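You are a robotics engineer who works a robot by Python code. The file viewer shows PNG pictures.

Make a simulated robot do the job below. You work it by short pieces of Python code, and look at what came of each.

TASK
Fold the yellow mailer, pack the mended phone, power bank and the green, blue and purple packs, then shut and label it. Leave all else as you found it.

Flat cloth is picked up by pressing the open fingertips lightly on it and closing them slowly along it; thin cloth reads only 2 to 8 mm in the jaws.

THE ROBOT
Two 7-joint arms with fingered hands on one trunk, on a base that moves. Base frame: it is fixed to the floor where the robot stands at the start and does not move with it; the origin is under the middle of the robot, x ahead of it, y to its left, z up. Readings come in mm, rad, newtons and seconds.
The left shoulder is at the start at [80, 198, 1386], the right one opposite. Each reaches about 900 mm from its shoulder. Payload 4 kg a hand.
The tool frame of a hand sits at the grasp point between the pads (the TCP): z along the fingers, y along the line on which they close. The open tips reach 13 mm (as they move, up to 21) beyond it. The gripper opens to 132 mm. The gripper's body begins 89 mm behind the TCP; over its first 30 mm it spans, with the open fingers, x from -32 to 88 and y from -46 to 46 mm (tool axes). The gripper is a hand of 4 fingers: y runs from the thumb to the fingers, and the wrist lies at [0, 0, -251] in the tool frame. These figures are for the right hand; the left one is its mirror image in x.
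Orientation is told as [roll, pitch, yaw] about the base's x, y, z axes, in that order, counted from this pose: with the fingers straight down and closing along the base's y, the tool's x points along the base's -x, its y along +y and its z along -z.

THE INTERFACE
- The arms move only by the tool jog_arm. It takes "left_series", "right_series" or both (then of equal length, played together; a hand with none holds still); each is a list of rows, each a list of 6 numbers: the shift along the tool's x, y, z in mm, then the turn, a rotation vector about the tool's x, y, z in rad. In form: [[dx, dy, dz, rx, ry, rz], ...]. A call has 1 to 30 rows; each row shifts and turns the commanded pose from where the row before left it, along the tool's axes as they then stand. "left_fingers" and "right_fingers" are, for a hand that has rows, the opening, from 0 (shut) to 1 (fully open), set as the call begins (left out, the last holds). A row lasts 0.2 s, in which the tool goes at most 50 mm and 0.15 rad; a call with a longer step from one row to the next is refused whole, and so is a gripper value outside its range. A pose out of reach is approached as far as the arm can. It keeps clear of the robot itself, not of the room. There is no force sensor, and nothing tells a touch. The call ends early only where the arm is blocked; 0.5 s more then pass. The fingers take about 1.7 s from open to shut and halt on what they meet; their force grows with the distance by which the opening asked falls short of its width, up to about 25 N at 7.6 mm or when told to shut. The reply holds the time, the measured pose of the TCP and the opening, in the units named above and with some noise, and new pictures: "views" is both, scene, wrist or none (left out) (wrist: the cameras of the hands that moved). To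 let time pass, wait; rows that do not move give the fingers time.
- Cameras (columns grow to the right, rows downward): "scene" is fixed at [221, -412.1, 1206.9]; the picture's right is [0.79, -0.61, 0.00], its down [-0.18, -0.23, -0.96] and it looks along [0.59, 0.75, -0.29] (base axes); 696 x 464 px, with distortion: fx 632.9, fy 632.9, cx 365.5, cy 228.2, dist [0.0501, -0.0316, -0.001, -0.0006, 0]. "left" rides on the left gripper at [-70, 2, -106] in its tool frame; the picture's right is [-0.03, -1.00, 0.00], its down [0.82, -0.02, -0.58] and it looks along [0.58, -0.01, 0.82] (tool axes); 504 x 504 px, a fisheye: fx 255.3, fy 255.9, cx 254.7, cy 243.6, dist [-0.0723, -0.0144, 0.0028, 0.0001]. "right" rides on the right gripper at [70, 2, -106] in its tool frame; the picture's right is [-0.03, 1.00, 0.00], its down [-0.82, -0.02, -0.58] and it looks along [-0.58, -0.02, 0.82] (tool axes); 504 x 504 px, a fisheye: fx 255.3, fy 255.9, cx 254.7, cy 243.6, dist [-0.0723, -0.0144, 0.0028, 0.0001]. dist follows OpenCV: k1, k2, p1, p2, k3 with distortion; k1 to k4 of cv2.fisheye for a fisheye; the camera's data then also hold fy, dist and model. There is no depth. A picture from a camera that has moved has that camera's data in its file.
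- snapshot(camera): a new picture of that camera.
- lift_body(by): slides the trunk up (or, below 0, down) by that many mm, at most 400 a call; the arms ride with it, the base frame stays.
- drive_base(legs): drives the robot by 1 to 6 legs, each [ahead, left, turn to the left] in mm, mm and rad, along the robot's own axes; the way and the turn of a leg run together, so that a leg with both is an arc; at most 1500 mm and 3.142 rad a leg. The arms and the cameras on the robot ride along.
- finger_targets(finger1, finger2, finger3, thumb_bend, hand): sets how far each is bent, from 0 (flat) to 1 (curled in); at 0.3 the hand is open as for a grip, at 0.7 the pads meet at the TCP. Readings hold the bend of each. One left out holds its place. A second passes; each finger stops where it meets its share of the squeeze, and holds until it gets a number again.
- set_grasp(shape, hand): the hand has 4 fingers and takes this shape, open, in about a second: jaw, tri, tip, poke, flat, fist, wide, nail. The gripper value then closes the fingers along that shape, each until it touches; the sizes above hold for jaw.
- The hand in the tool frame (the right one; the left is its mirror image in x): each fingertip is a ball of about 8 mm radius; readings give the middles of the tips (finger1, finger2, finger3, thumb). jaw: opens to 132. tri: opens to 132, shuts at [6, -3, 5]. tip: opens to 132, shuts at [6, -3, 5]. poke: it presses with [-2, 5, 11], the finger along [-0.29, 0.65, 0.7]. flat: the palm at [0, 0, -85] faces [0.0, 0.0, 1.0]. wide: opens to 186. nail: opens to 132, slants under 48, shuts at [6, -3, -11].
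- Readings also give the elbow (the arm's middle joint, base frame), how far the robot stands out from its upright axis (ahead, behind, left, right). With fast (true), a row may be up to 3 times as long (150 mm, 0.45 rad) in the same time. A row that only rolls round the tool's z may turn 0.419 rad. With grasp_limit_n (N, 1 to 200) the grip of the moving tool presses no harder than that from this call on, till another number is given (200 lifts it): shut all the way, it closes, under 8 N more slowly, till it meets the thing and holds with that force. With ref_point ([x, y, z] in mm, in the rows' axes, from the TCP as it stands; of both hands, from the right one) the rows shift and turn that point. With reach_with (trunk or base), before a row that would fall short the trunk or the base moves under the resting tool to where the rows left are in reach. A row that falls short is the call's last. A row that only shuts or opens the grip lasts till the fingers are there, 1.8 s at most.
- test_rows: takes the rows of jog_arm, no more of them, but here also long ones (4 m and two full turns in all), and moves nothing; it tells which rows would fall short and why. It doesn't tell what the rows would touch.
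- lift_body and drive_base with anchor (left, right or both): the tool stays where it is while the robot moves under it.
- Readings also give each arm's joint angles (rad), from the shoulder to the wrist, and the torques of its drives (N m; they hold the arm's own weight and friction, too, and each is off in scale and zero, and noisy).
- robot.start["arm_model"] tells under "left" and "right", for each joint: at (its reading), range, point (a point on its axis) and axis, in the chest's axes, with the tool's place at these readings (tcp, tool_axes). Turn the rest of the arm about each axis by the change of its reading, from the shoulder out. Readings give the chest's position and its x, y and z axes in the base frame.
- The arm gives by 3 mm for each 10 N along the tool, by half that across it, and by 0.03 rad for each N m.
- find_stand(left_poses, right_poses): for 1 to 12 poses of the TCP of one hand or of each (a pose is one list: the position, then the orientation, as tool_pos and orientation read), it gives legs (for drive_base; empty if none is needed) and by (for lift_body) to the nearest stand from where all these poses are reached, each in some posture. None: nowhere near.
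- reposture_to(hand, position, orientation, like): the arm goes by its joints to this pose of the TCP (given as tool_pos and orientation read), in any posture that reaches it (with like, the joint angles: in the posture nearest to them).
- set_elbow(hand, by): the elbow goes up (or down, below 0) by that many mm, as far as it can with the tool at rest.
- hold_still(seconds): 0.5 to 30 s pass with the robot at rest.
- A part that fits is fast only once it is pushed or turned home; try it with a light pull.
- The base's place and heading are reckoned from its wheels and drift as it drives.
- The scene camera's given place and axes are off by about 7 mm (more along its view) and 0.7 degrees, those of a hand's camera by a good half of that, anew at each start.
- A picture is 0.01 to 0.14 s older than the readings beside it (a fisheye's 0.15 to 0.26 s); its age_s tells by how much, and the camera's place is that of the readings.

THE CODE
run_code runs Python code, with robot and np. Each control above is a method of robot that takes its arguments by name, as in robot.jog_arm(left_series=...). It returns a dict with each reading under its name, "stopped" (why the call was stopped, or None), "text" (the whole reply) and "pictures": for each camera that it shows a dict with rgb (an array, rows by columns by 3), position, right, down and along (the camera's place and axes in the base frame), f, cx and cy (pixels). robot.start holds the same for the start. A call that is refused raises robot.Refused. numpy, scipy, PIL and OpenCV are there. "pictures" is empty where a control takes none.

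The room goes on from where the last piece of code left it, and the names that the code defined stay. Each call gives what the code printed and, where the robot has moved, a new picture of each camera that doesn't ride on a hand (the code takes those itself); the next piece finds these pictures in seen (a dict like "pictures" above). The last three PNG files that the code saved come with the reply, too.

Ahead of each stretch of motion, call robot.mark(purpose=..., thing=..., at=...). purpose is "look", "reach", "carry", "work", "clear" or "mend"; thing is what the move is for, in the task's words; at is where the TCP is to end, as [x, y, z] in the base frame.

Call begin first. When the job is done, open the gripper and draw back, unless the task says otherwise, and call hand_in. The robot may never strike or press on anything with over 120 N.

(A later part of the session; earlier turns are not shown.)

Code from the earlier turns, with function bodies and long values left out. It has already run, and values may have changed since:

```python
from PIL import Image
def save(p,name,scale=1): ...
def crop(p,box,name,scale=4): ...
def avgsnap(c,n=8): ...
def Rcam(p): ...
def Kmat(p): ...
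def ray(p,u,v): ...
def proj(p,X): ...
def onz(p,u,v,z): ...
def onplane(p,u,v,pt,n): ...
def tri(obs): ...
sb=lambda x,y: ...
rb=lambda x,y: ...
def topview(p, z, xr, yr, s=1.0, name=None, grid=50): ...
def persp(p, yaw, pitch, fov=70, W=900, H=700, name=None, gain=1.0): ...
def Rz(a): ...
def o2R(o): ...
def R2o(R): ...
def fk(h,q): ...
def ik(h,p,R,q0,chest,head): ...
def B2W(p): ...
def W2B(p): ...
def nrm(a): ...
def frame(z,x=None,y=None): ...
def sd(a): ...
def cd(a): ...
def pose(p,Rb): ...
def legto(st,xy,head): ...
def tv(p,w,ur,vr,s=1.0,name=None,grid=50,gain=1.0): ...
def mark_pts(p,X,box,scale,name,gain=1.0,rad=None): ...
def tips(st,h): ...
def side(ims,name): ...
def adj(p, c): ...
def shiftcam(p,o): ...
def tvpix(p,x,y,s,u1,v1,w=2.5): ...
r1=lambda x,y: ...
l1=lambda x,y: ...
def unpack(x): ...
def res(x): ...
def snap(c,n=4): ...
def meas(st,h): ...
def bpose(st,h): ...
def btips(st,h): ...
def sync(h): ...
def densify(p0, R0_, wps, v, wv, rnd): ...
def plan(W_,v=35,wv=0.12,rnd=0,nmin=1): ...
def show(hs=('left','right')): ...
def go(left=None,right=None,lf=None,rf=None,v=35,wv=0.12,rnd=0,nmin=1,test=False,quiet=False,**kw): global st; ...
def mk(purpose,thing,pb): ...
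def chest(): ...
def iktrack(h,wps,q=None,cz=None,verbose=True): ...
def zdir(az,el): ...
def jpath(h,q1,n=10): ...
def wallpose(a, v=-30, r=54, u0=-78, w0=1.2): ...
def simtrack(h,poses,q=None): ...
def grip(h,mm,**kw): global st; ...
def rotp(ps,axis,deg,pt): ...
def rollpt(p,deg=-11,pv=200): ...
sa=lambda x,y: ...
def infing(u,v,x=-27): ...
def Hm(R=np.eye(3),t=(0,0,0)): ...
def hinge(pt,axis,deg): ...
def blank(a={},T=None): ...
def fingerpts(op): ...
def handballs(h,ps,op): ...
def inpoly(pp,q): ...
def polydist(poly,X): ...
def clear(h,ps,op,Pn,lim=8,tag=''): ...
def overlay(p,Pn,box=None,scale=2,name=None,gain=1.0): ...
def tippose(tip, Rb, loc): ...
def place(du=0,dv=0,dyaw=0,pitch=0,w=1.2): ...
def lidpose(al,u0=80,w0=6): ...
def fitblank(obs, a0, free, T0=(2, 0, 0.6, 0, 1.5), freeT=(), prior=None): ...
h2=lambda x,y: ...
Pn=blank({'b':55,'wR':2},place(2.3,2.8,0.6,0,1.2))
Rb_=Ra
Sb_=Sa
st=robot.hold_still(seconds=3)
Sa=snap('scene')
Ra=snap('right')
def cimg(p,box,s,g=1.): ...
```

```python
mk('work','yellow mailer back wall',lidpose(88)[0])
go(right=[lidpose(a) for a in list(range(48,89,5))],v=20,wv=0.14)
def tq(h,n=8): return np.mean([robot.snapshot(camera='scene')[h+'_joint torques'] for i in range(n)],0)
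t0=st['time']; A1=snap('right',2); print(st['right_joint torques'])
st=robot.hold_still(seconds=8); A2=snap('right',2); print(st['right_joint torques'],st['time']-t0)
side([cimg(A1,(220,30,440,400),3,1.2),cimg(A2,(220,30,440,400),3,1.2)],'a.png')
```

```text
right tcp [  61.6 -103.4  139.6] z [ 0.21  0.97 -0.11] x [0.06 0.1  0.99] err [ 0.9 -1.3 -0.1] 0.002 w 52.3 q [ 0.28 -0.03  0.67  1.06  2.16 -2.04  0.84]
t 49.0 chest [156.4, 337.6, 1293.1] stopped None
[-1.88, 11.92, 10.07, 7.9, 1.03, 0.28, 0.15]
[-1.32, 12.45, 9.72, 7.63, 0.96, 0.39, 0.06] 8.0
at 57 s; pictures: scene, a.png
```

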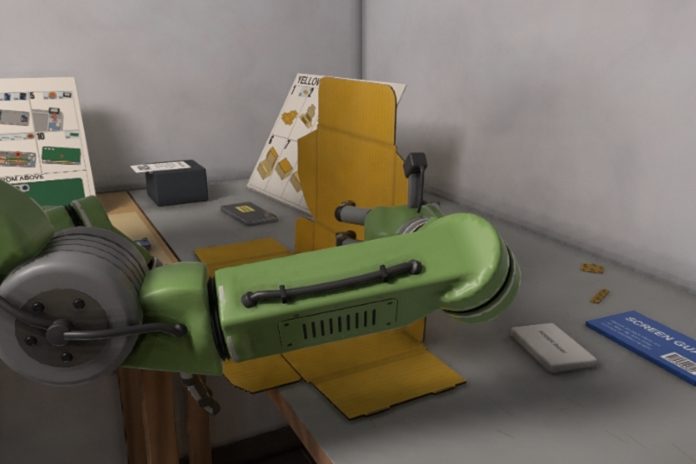

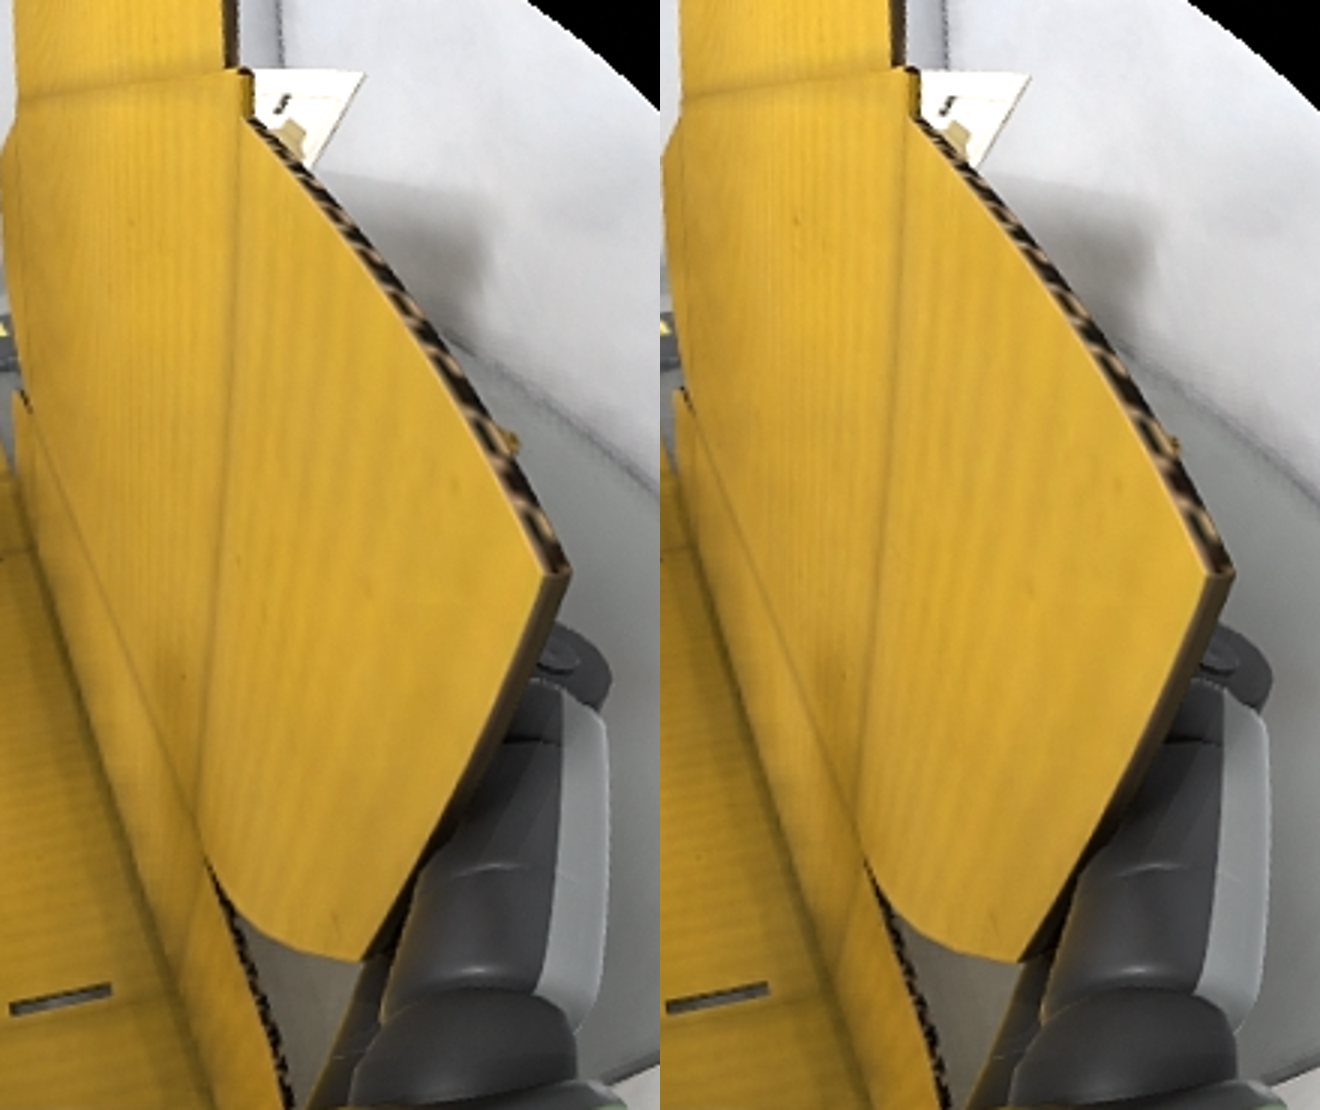

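```python
def lidpose2(al,n=9,u0=80,w0=4):
    f=lambda v:np.interp(al,[88,110,130,150],v)
    rr=np.array([cd(al),0,sd(al)]); nn=np.array([-sd(al),0,cd(al)])
    zr,zn=f([-.1,-.2,-.3,-.38]),f([-.21,-.14,-.07,0.02])
    z=zr*rr+zn*nn+np.array([0,np.sqrt(1-zr*zr-zn*zn),0])
    return np.array([u0,f([-102,-104,-106,-108]),w0])+rr*f([133,135,138,140])+nn*f([24,n+3,n,n]),frame(z,x=rr)
T0=place(2.3,2.8,0.6,0,1.2)
for al in (100,110,120,130,140,146,150):
    Pn=blank({'b':al},T0)
    clear('right',lidpose2(al),20,Pn,12,al); clear('left',bpose(st,'left'),132,{k:v for k,v in Pn.items() if k in('lid','tuck','wR','wL','b')},20,al)
    X,r,nm=handballs('right',lidpose2(al),20); Y,r2,nm2=handballs('left',bpose(st,'left'),132)
    D=np.linalg.norm(X[:,None]-Y[None],axis=2)-r[:,None]-r2[None]; i,j=np.unravel_index(D.argmin(),D.shape); print('   hands',nm[i],nm2[j],D.min().round())
iktrack('right',[lidpose2(a) for a in (110,130,146)])
go(right=[lidpose2(a) for a in range(92,147,6)],test=True);
```

```text
100 right [  40. -103.  133.] lid:tip+y-x:-9 wR:dist+y-x:-8
100 left [-89. -31. -38.] TABLE:tip+y+x:1
   hands tip-y-x dist+y-x 111.0
110 right [  23. -104.  127.] lid:tip+y-x:-4 wR:tip+y-x:-3
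110 left [-89. -31. -38.] TABLE:tip+y+x:1
   hands tip-y-x mid+y-x 99.0
120 right [   3. -105.  117.] lid:tip+y-x:-2 wR:tip+y-x:-2
120 left [-89. -31. -38.] TABLE:tip+y+x:1
   hands tip-y-x mid+y-x 83.0
130 right [ -16. -106.  104.] lid:tip+y-x:0 wR:tip+y-x:0
130 left [-89. -31. -38.] TABLE:tip+y+x:1
   hands tip-y-x mid+y-x 69.0
140 right [ -32. -107.   86.] lid:tip+y-x:1 wR:tip+y-x:1
140 left [-89. -31. -38.] TABLE:tip+y+x:1
   hands tip-y+x prox+y-x 52.0
146 right [ -41. -108.   75.] lid:tip+y+x:1 wR:tip+y-x:1
146 left [-89. -31. -38.] TABLE:tip+y+x:1
   hands tip-y+x prox+y-x 41.0
150 right [ -46. -108.   66.] lid:tip+y+x:1 wR:tip+y-x:2
150 left [-89. -31. -38.] TABLE:tip+y+x:1
   hands tip-y+x prox+y-x 35.0
right [  23. -104.  127.] [ 0.31 -0.15  0.66  1.21  2.17 -2.1   0.51] 0.0 0.0 elbow [-320. -253.  149.] wrist [ -28. -348.  162.]
right [ -16. -106.  104.] [ 0.35 -0.29  0.63  1.4   2.11 -2.09  0.15] 0.0 0.0 elbow [-366. -240.  136.] wrist [ -78. -345.  150.]
right [ -41. -108.   75.] [ 0.38 -0.38  0.56  1.5   2.06 -2.04 -0.23] 0.0 0.0 elbow [-401. -227.  128.] wrist [-116. -342.  126.]
10 rows every row is in reach
right fingertips at the last pose, as now bent (base frame): [[589.0, 195.0, 960.0], [614.0, 176.0, 941.0], [577.0, 182.0, 885.0], [551.0, 200.0, 903.0]]
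at 57 s; pictures: scene
```

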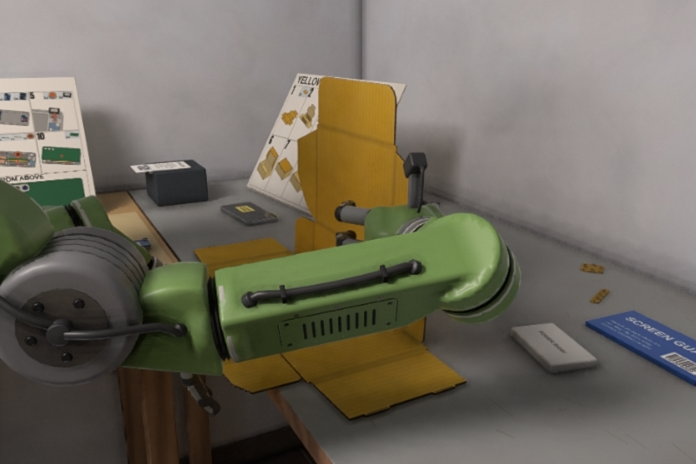

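```python
def lp2(al,n=9):
    p,R=lidpose2(al,n); return p+[0,4,0],R
mk('work','yellow mailer back wall',lp2(148)[0])
go(right=[lp2(a) for a in list(range(94,147,6))+[148]],rf=20,v=18,wv=0.12)
TQ=[st['right_joint torques']]
Sa=snap('scene',2); Ra=snap('right',2)
for i in range(10):
    st=robot.hold_still(seconds=1); TQ.append(st['right_joint torques'])
print(np.array(TQ)); show(['right'])
Rb_=snap('right',2)
Pn=blank({'b':148},T0)
overlay(Sa,Pn,None,2,'a.png',1.3); side([overlay(Ra,Pn,None,1.5,None,1.2),overlay(Rb_,Pn,None,1.5,None,1.2)],'b.png')
```

```text
right tcp [ -42.  -105.2   70.7] z [ 0.31  0.93 -0.21] x [-0.79  0.37  0.48] err [ 1.3 -1.4  0.2] 0.006 w 21.3 q [ 0.37 -0.39  0.56  1.5   2.04 -2.02 -0.3 ]
t 59.5 chest [155.5, 337.6, 1292.4] stopped None
[[-1.96  4.47  5.42  6.36  0.24 -0.53  0.12]
 [-1.34  4.58  5.23  6.24  0.02 -0.7   0.18]
 [-1.64  4.29  4.88  5.96 -0.05 -0.71  0.25]
 [-1.25  4.65  5.07  5.98 -0.05 -0.63  0.18]
 [-1.46  3.81  4.69  6.19 -0.25 -0.68  0.21]
 [-1.03  3.59  4.59  5.91 -0.21 -0.72  0.2 ]
 [-0.92  4.33  4.76  5.88 -0.21 -0.78  0.24]
 [-0.83  3.99  4.61  5.95 -0.2  -0.74  0.24]
 [-1.11  4.29  4.72  5.86 -0.21 -0.73  0.24]
 [-1.23  4.13  4.83  5.82 -0.21 -0.74  0.23]
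 [-1.14  3.98  4.75  5.6  -0.18 -0.72  0.24]]
right tcp [ -42.5 -104.2   69.9] z [ 0.31  0.93 -0.21] x [-0.79  0.37  0.48] err [ 0.8 -0.4 -0.6] 0.009 w 20.5 q [ 0.37 -0.39  0.56  1.5   2.04 -2.02 -0.3 ]
t 69.5 chest [155.8, 336.9, 1292.7] stopped None
at 69 s; pictures: scene, a.png, b.png
```

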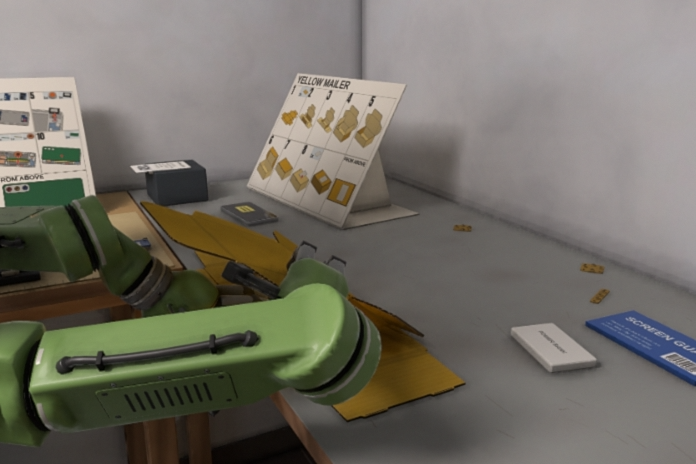

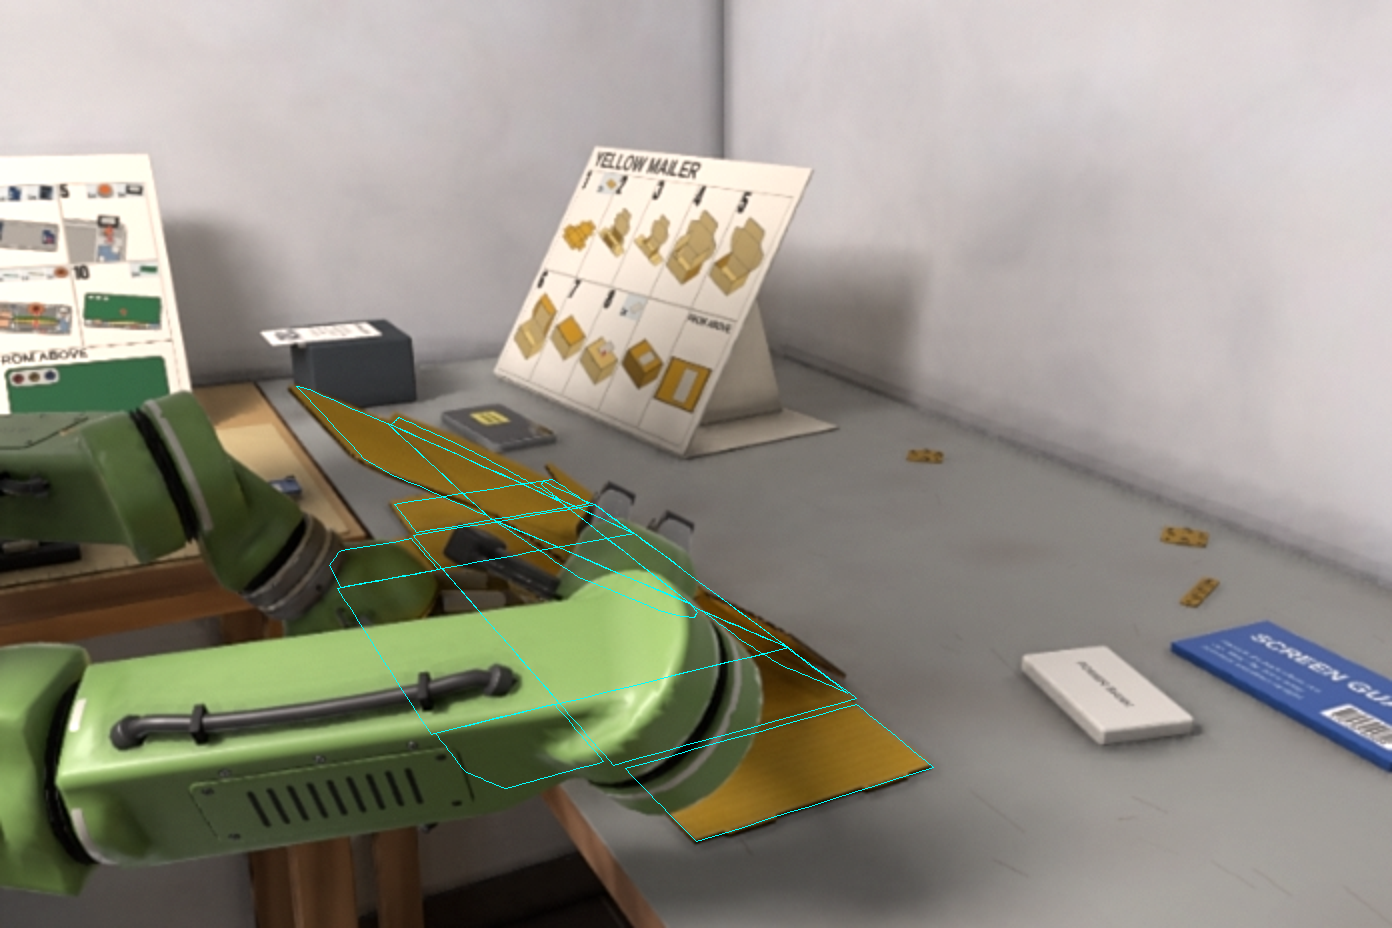

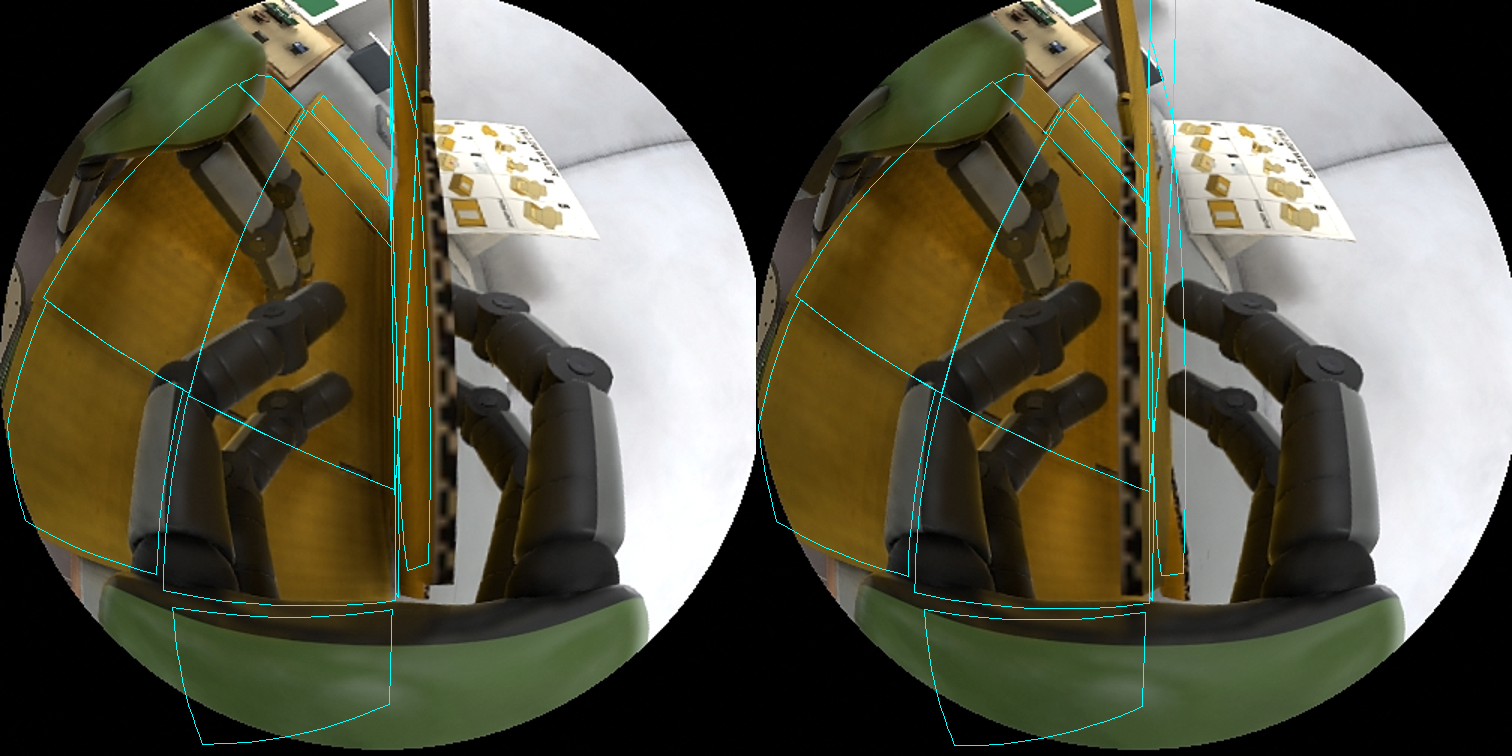

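```python
Sc=snap('scene',2)
mk('clear','yellow mailer back wall',lp2(86)[0])
def lp3(al):
    a,b=lp2(max(al,88)),lidpose(al)
    return lp2(al) if al>=88 else (b[0]+[0,4,0],b[1])
go(right=[lp3(a) for a in list(range(142,87,-6))+[84]],rf=44,v=20,wv=0.14)
print(st['right_joint torques'])
Sa=snap('scene',2); Ra=snap('right',2)
Pn=blank({'b':88},T0)
overlay(Sc,blank({'b':143,'lid':8},T0),None,2,'c.png',1.3); overlay(Sa,Pn,None,2,'a.png',1.3); overlay(Ra,Pn,None,2,'b.png',1.2)
```

```text
right tcp [ 71.5 -98.2 140.8] z [ 0.2   0.97 -0.11] x [0.12 0.09 0.99] err [ 1.4 -0.4 -0.3] 0.006 w 43.8 q [ 0.27  0.    0.68  1.01  2.15 -2.03  0.89]
t 72.0 chest [156.3, 336.5, 1292.7] stopped None
[-1.16, 13.2, 9.55, 7.01, 1.06, 0.38, 0.13]
at 72 s; pictures: scene, c.png, a.png, b.png
```

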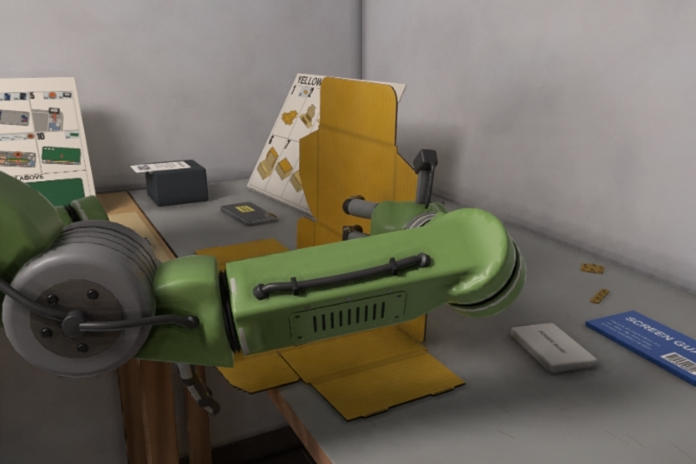

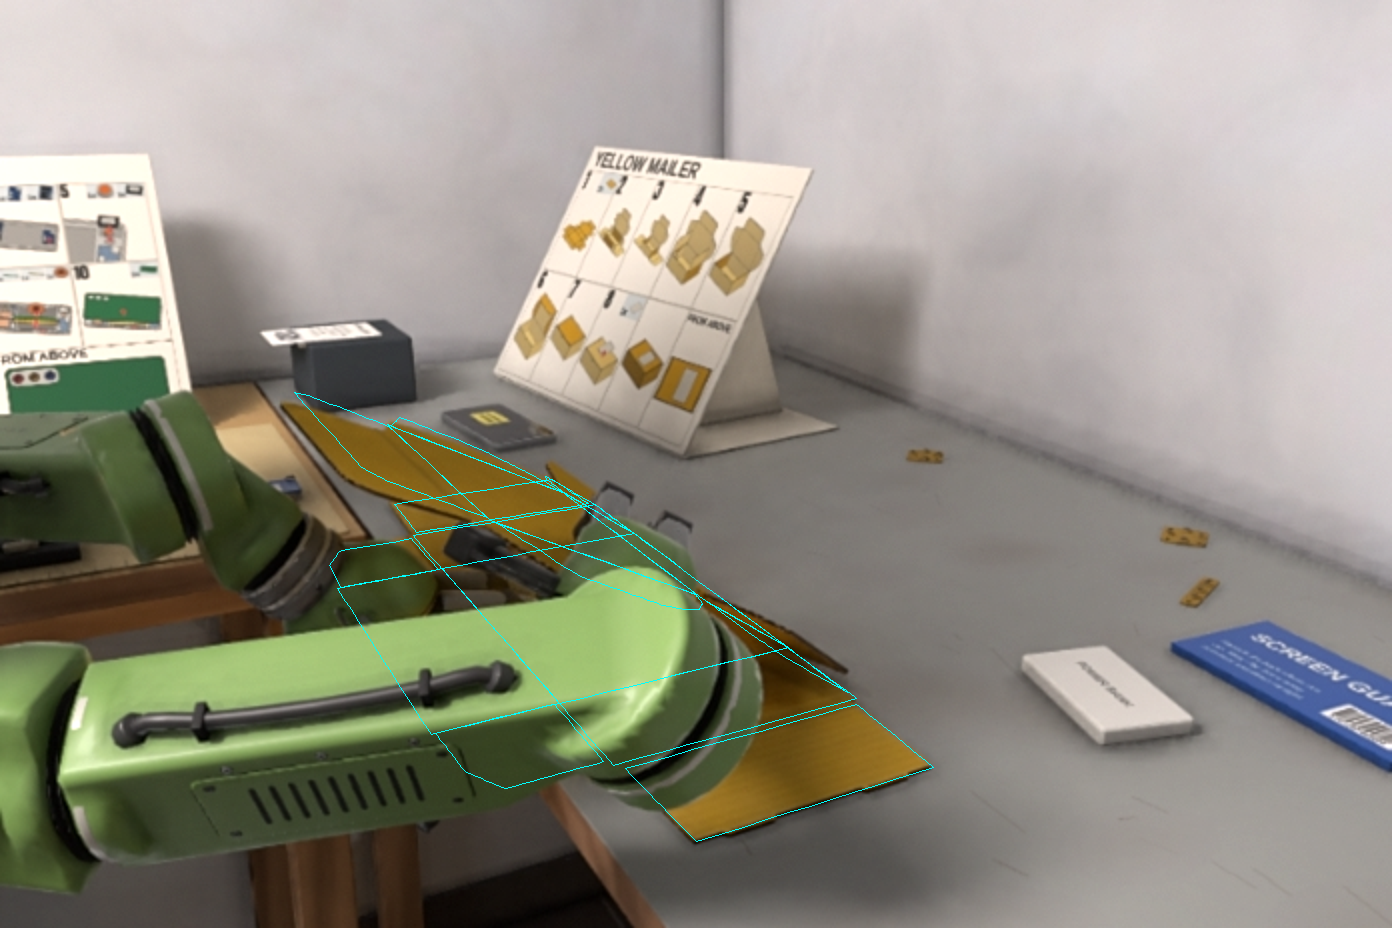

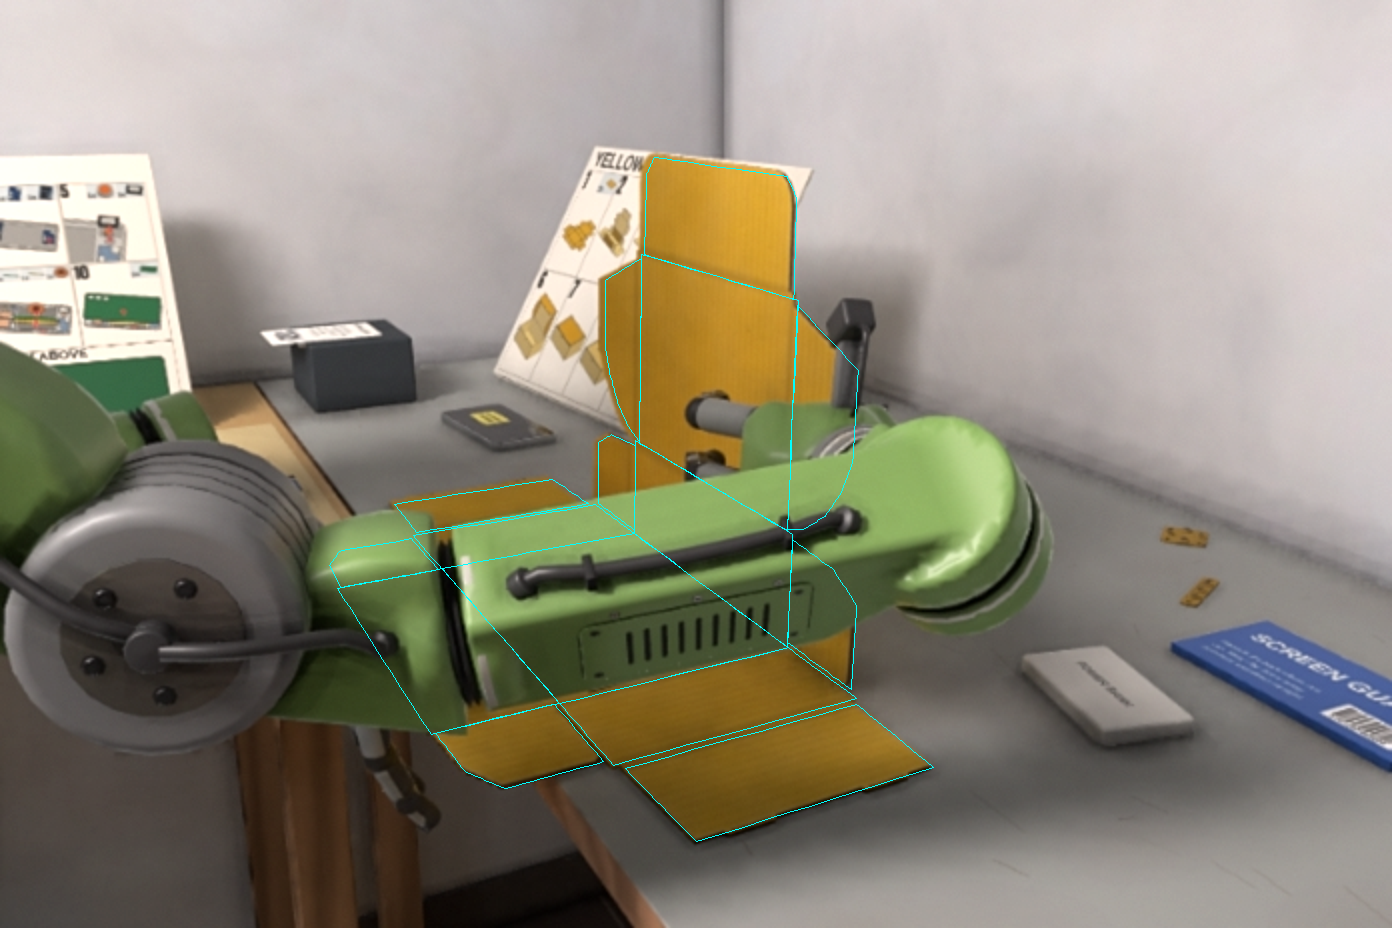

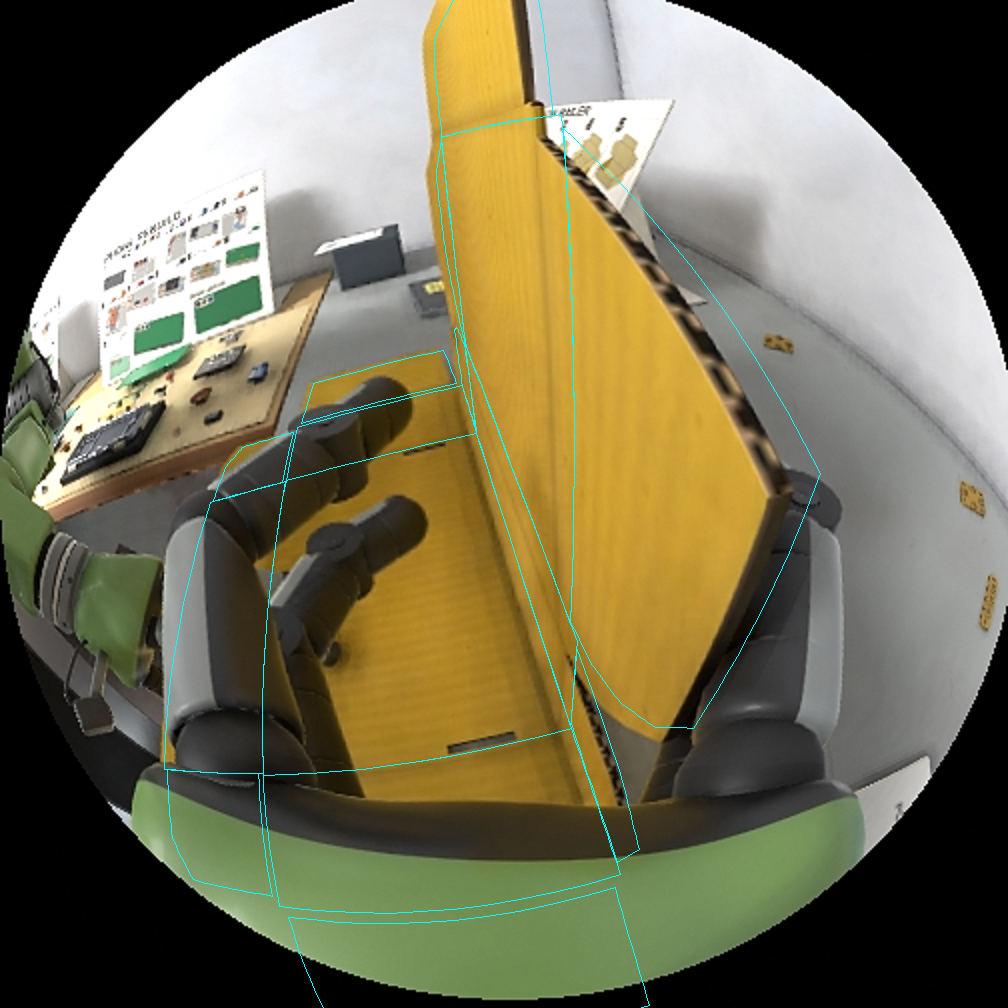

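```python
def hands(pl,opl,pr,opr):
    X,r,nm=handballs('right',pr,opr); Y,r2,nm2=handballs('left',pl,opl)
    D=np.linalg.norm(X[:,None]-Y[None],axis=2)-r[:,None]-r2[None]; i,j=np.unravel_index(D.argmin(),D.shape); return f'hands R:{nm[i]} L:{nm2[j]} {D.min():.0f}'
RhR=frame(zdir(90,60),x=(-1,0,-0.04))
holdR=lambda w:tippose((9,-22,w),RhR,(18,-8,5))
pA=lidpose(72); pA=(pA[0]+[0,-60,0],pA[1])
pB=lidpose(68); pB=(pB[0]+[0,-105,0],frame((0.2,0.95,-0.25),x=(0.1,0,1)))
pC=((40,-190,125),frame(zdir(85,35),x=(-0.6,0,0.8)))
pD=((28,-70,75),frame(zdir(90,56),x=(-1,0,0.1)))
wpR=[pA,pB,pC,pD,holdR(35),holdR(12)]
for b in (62,75):
    for w in wpR: clear('right',w,44 if w is pA else 10,blank({'b':b},T0),12,b)
print([hands(bpose(st,'left'),132,w,0) for w in wpR[3:]])
def fwall(a,op,v=25,r=57,u0=-76,w0=2):
    el=np.interp(a,[0,90,180],[12,48,60]); Rb=frame(zdir(0,el),x=(0,1,0))
    tip=np.array([u0-r*cd(a)-9.5*sd(a),v,w0+r*sd(a)-9.5*cd(a)])
    return tippose(tip,Rb,(0,-8-op/2,5))
for a in (0,20,45,70,90,110,130,150,170,178):
    op=60 if a<=110 else (30 if a<140 else 0)
    clear('left',fwall(a,op),op,blank({'b':65,'f':a},T0),8,a); clear('right',holdR(10),0,{'f':blank({'f':a},T0)['f']},12); print('    ',hands(fwall(a,op),op,holdR(10),0))
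iktrack('right',wpR); iktrack('left',[fwall(a,60) for a in (0,45,90,135,178)]);
```

```text
62 right [  99. -161.  141.] wR:dist+y-x:9
62 right [ 108. -205.  140.] 
62 right [  40. -190.  125.] 
62 right [ 28. -70.  75.] 
62 right [ 27. -17.  44.] 
62 right [ 27. -17.  21.] base:tip-y+x:-1 TABLE:tip-y+x:2
75 right [  99. -161.  141.] wR:tip+y-x:-0
75 right [ 108. -205.  140.] 
75 right [  40. -190.  125.] 
75 right [ 28. -70.  75.] 
75 right [ 27. -17.  44.] 
75 right [ 27. -17.  21.] base:tip-y+x:-1 TABLE:tip-y+x:2
['hands R:tip-y+x L:tip+y-x 59', 'hands R:tip-y+x L:tip+y+x 33', 'hands R:tip-y+x L:tip+y+x 26']
0 left [-130.   25.   31.] f:tip-y+x:-1
 right [ 27. -17.  19.] TABLE:tip-y+x:2
     hands R:cam L:tip+y-x 93
20 left [-125.   25.   50.] f:tip-y+x:-0
 right [ 27. -17.  19.] TABLE:tip-y+x:2
     hands R:cam L:tip+y-x 80
45 left [-108.   25.   71.] f:tip-y+x:-0
 right [ 27. -17.  19.] TABLE:tip-y+x:2
     hands R:cam L:tip+y-x 63
70 left [-84.  25.  85.] f:tip-y+x:-0
 right [ 27. -17.  19.] TABLE:tip-y+x:2
     hands R:palm L:tip+y-x 51
90 left [-61.  25.  88.] f:tip-y+x:0
 right [ 27. -17.  19.] TABLE:tip-y+x:2
     hands R:prox+y+x L:tip+y-x 29
110 left [-39.  25.  87.] f:tip-y+x:0
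 right [ 27. -17.  19.] TABLE:tip-y+x:2
     hands R:prox+y+x L:tip+y-x 13
130 left [-31.  25.  70.] f:tip-y+x:1
 right [ 27. -17.  19.] TABLE:tip-y+x:2
     hands R:prox+y+x L:tip+y-x 4
150 left [-28.  25.  47.] f:tip-y+x:1
 right [ 27. -17.  19.] f:prox-y+x:7 TABLE:tip-y+x:2
     hands R:prox+y+x L:mid+y-x 10
170 left [-17.  25.  30.] f:tip-y+x:1
 right [ 27. -17.  19.] f:dist-y+x:1 TABLE:tip-y+x:2
     hands R:prox+y+x L:mid+y-x 1
178 left [-15.  25.  22.] base:tip-y+x:3 f:tip-y+x:1 TABLE:tip-y+x:5
 right [ 27. -17.  19.] f:tip-y+x:2 TABLE:tip-y+x:2
     hands R:prox+y+x L:prox+y-x -3
right [  99. -161.  141.] [ 0.37  0.2   0.62  0.79  2.24 -2.17  1.09] 0.0 0.0 elbow [-237. -293.  190.] wrist [  48. -406.  166.]
right [ 108. -205.  140.] [ 0.43  0.3   0.6   0.78  2.17 -2.29  0.98] 0.0 0.0 elbow [-220. -313.  206.] wrist [  58. -443.  203.]
right [  40 -190  125] [ 0.37  0.09  0.73  1.13  2.21 -2.71  0.57] 0.0 0.0 elbow [-254. -286.  188.] wrist [  22. -395.  269.]
right [ 28 -70  75] [-0.04  0.14  0.49  1.46  1.73 -2.61 -0.1 ] 0.0 0.0 elbow [-254. -221.  162.] wrist [  28. -211.  283.]
right [ 27. -17.  44.] [-0.19  0.19  0.37  1.48  1.46 -2.41 -0.27] 0.0 0.0 elbow [-256. -198.  155.] wrist [  27. -143.  261.]
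right [ 27. -17.  21.] [-0.19  0.2   0.32  1.47  1.38 -2.32 -0.37] 0.0 0.0 elbow [-262. -199.  149.] wrist [  27. -143.  238.]
left [-130.   25.   31.] [-1.37 -0.82  0.43  1.82 -0.9  -1.62  2.14] 0.0 0.0 elbow [-434.  317.  159.] wrist [-376.   25.   83.]
left [-108.   25.   71.] [-1.07 -0.91  0.64  2.05 -0.48 -1.5   1.56] 0.0 0.0 elbow [-473.  293.  168.] wrist [-326.   25.  197.]
left [-61.  25.  88.] [-0.68 -0.76  0.89  1.94  0.11 -1.78  1.14] 0.0 0.0 elbow [-450.  205.  160.] wrist [-229.   25.  275.]
left [-15.  25.  75.] [-0.53 -0.59  0.94  1.74  0.29 -1.86  1.05] 0.0 0.0 elbow [-405.  169.  158.] wrist [-162.   25.  279.]
left [11. 25. 37.] [-0.46 -0.45  0.9   1.57  0.37 -1.86  1.  ] 0.0 0.0 elbow [-377.  154.  156.] wrist [-116.   25.  254.]
at 72 s; pictures: none, as the robot has not moved
```

```python
print([hands(fwall(a,56,48),56,holdR(10),0) for a in (90,110,130,150,178)])
mk('clear','yellow mailer lid',pB[0])
go(right=[lp3(76),pA,pB],v=22,rnd=10,quiet=True)
mk('reach','yellow mailer base',holdR(6)[0])
go(right=[pC,pD,holdR(35),holdR(20)],rf=0,v=35,wv=0.14,rnd=15,quiet=True)
go(right=[holdR(5)],v=6)
print(btips(st,'right'),st['right_joint torques'])
Sa=snap('scene',2); Ra=snap('right',2); La=snap('left',2)
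Pn=blank({'b':62},T0)
overlay(Sa,Pn,None,2,'a.png',1.3); overlay(Ra,Pn,None,2,'b.png',1.2)
```

```text
['hands R:prox+y+x L:tip+y-x 43', 'hands R:prox+y+x L:tip+y-x 30', 'hands R:prox+y+x L:tip+y-x 22', 'hands R:prox+y-x L:tip+y-x 20', 'hands R:cam L:cam 15']
right tcp [ 29.4 -19.8  16.9] z [ 0.    0.5  -0.87] x [-1.   -0.02 -0.01] err [ 2.6 -2.5  3.4] 0.003 w 0.0 q [-0.19  0.2   0.31  1.47  1.38 -2.31 -0.38]
t 80.0 chest [154.7, 338.2, 1289.2] stopped None
[[ 11.2  -12.65  16.22]
 [ 47.74 -13.66  14.49]
 [ 47.73 -22.01  10.94]
 [ 10.29 -20.57  11.29]] [-1.21, 11.28, 5.81, 5.23, -0.27, -0.08, 0.06]
at 80 s; pictures: scene, a.png, b.png
```

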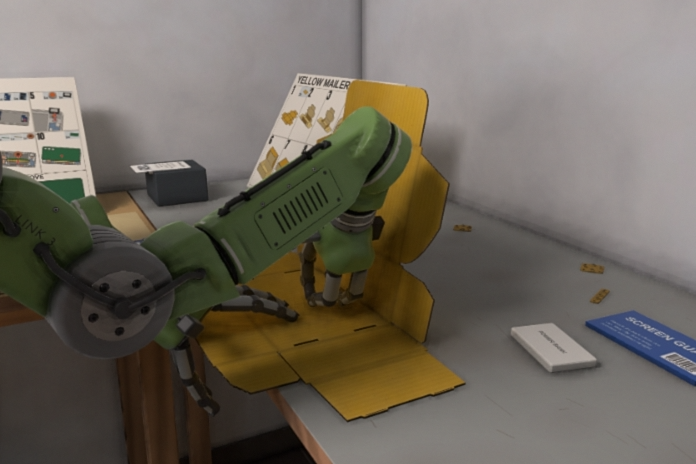

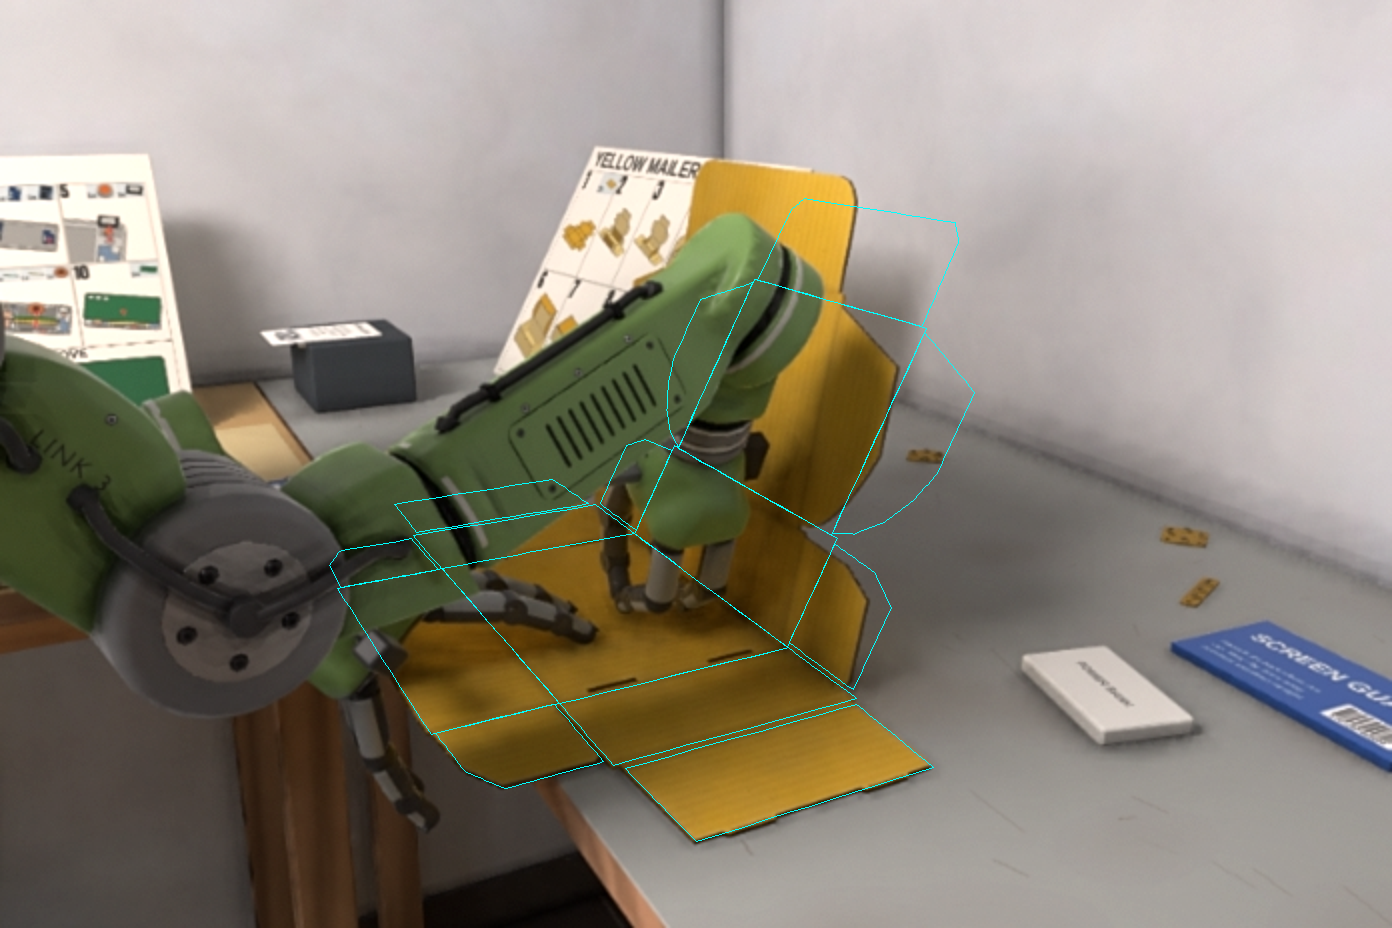

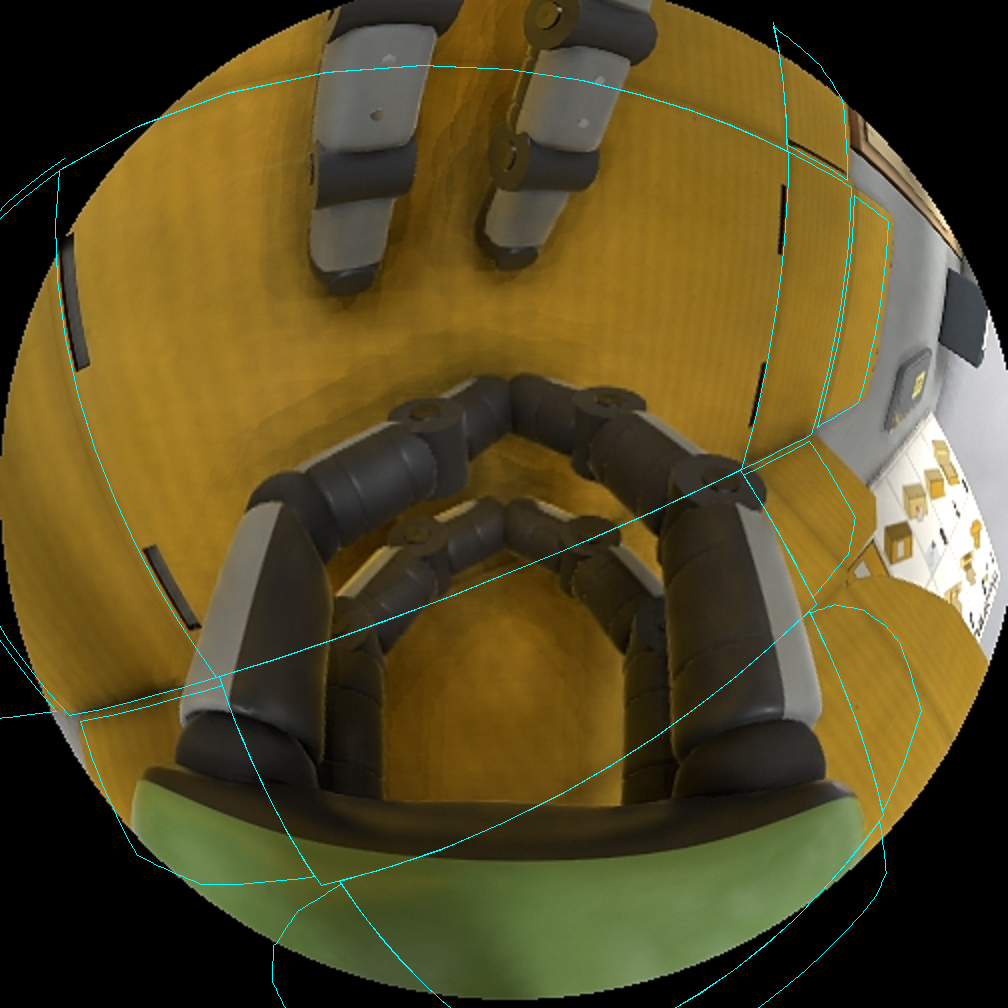

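```python
sync('left'); pl=bpose(st,'left')
mk('reach','yellow mailer front wall',fwall(0,56,48)[0])
go(left=[(pl[0]+[-12,8,14],pl[1])],nmin=1,quiet=True)
s0=fwall(0,56,48)
go(left=[(s0[0]+[-4,0,-14],s0[1])],lf=56,v=18,wv=0.11,quiet=True)
mk('work','yellow mailer front wall',fwall(60,56,48)[0])
go(left=[fwall(a,56,48) for a in range(0,61,10)],v=14,wv=0.1)
show(['right']); print(st['left_joint torques'],st['right_joint torques'])
Sa=snap('scene',2); Ra=snap('right',2); La=snap('left',2)
Pn=blank({'b':80,'f':60},T0)
overlay(Sa,Pn,None,2,'a.png',1.3); side([overlay(La,Pn,None,1.5,None,1.2),overlay(Ra,Pn,None,1.5,None,1.2)],'b.png')
```

```text
left tcp [-96.5  50.1  71.5] z [ 0.79  0.01 -0.61] x [-0.    1.    0.01] err [-0.9  2.1 -7.2] 0.027 w 43.1 q [-0.84 -0.95  0.73  2.09 -0.25 -1.48  1.28]
t 85.3 chest [154.8, 339.7, 1288.8] stopped None
right tcp [ 30.2 -18.4  17.7] z [ 0.    0.5  -0.87] x [-1.   -0.01 -0.01] err [ 3.4 -1.2  4.2] 0.004 w 0.0 q [-0.19  0.2   0.32  1.46  1.39 -2.32 -0.37]
t 85.3 chest [154.8, 339.7, 1288.8] stopped None
[1.22, 2.71, 9.99, 7.53, -1.17, 0.97, -0.02] [-2.83, 7.29, 3.39, 4.04, -0.2, -0.67, 0.07]
at 85 s; pictures: scene, a.png, b.png
```

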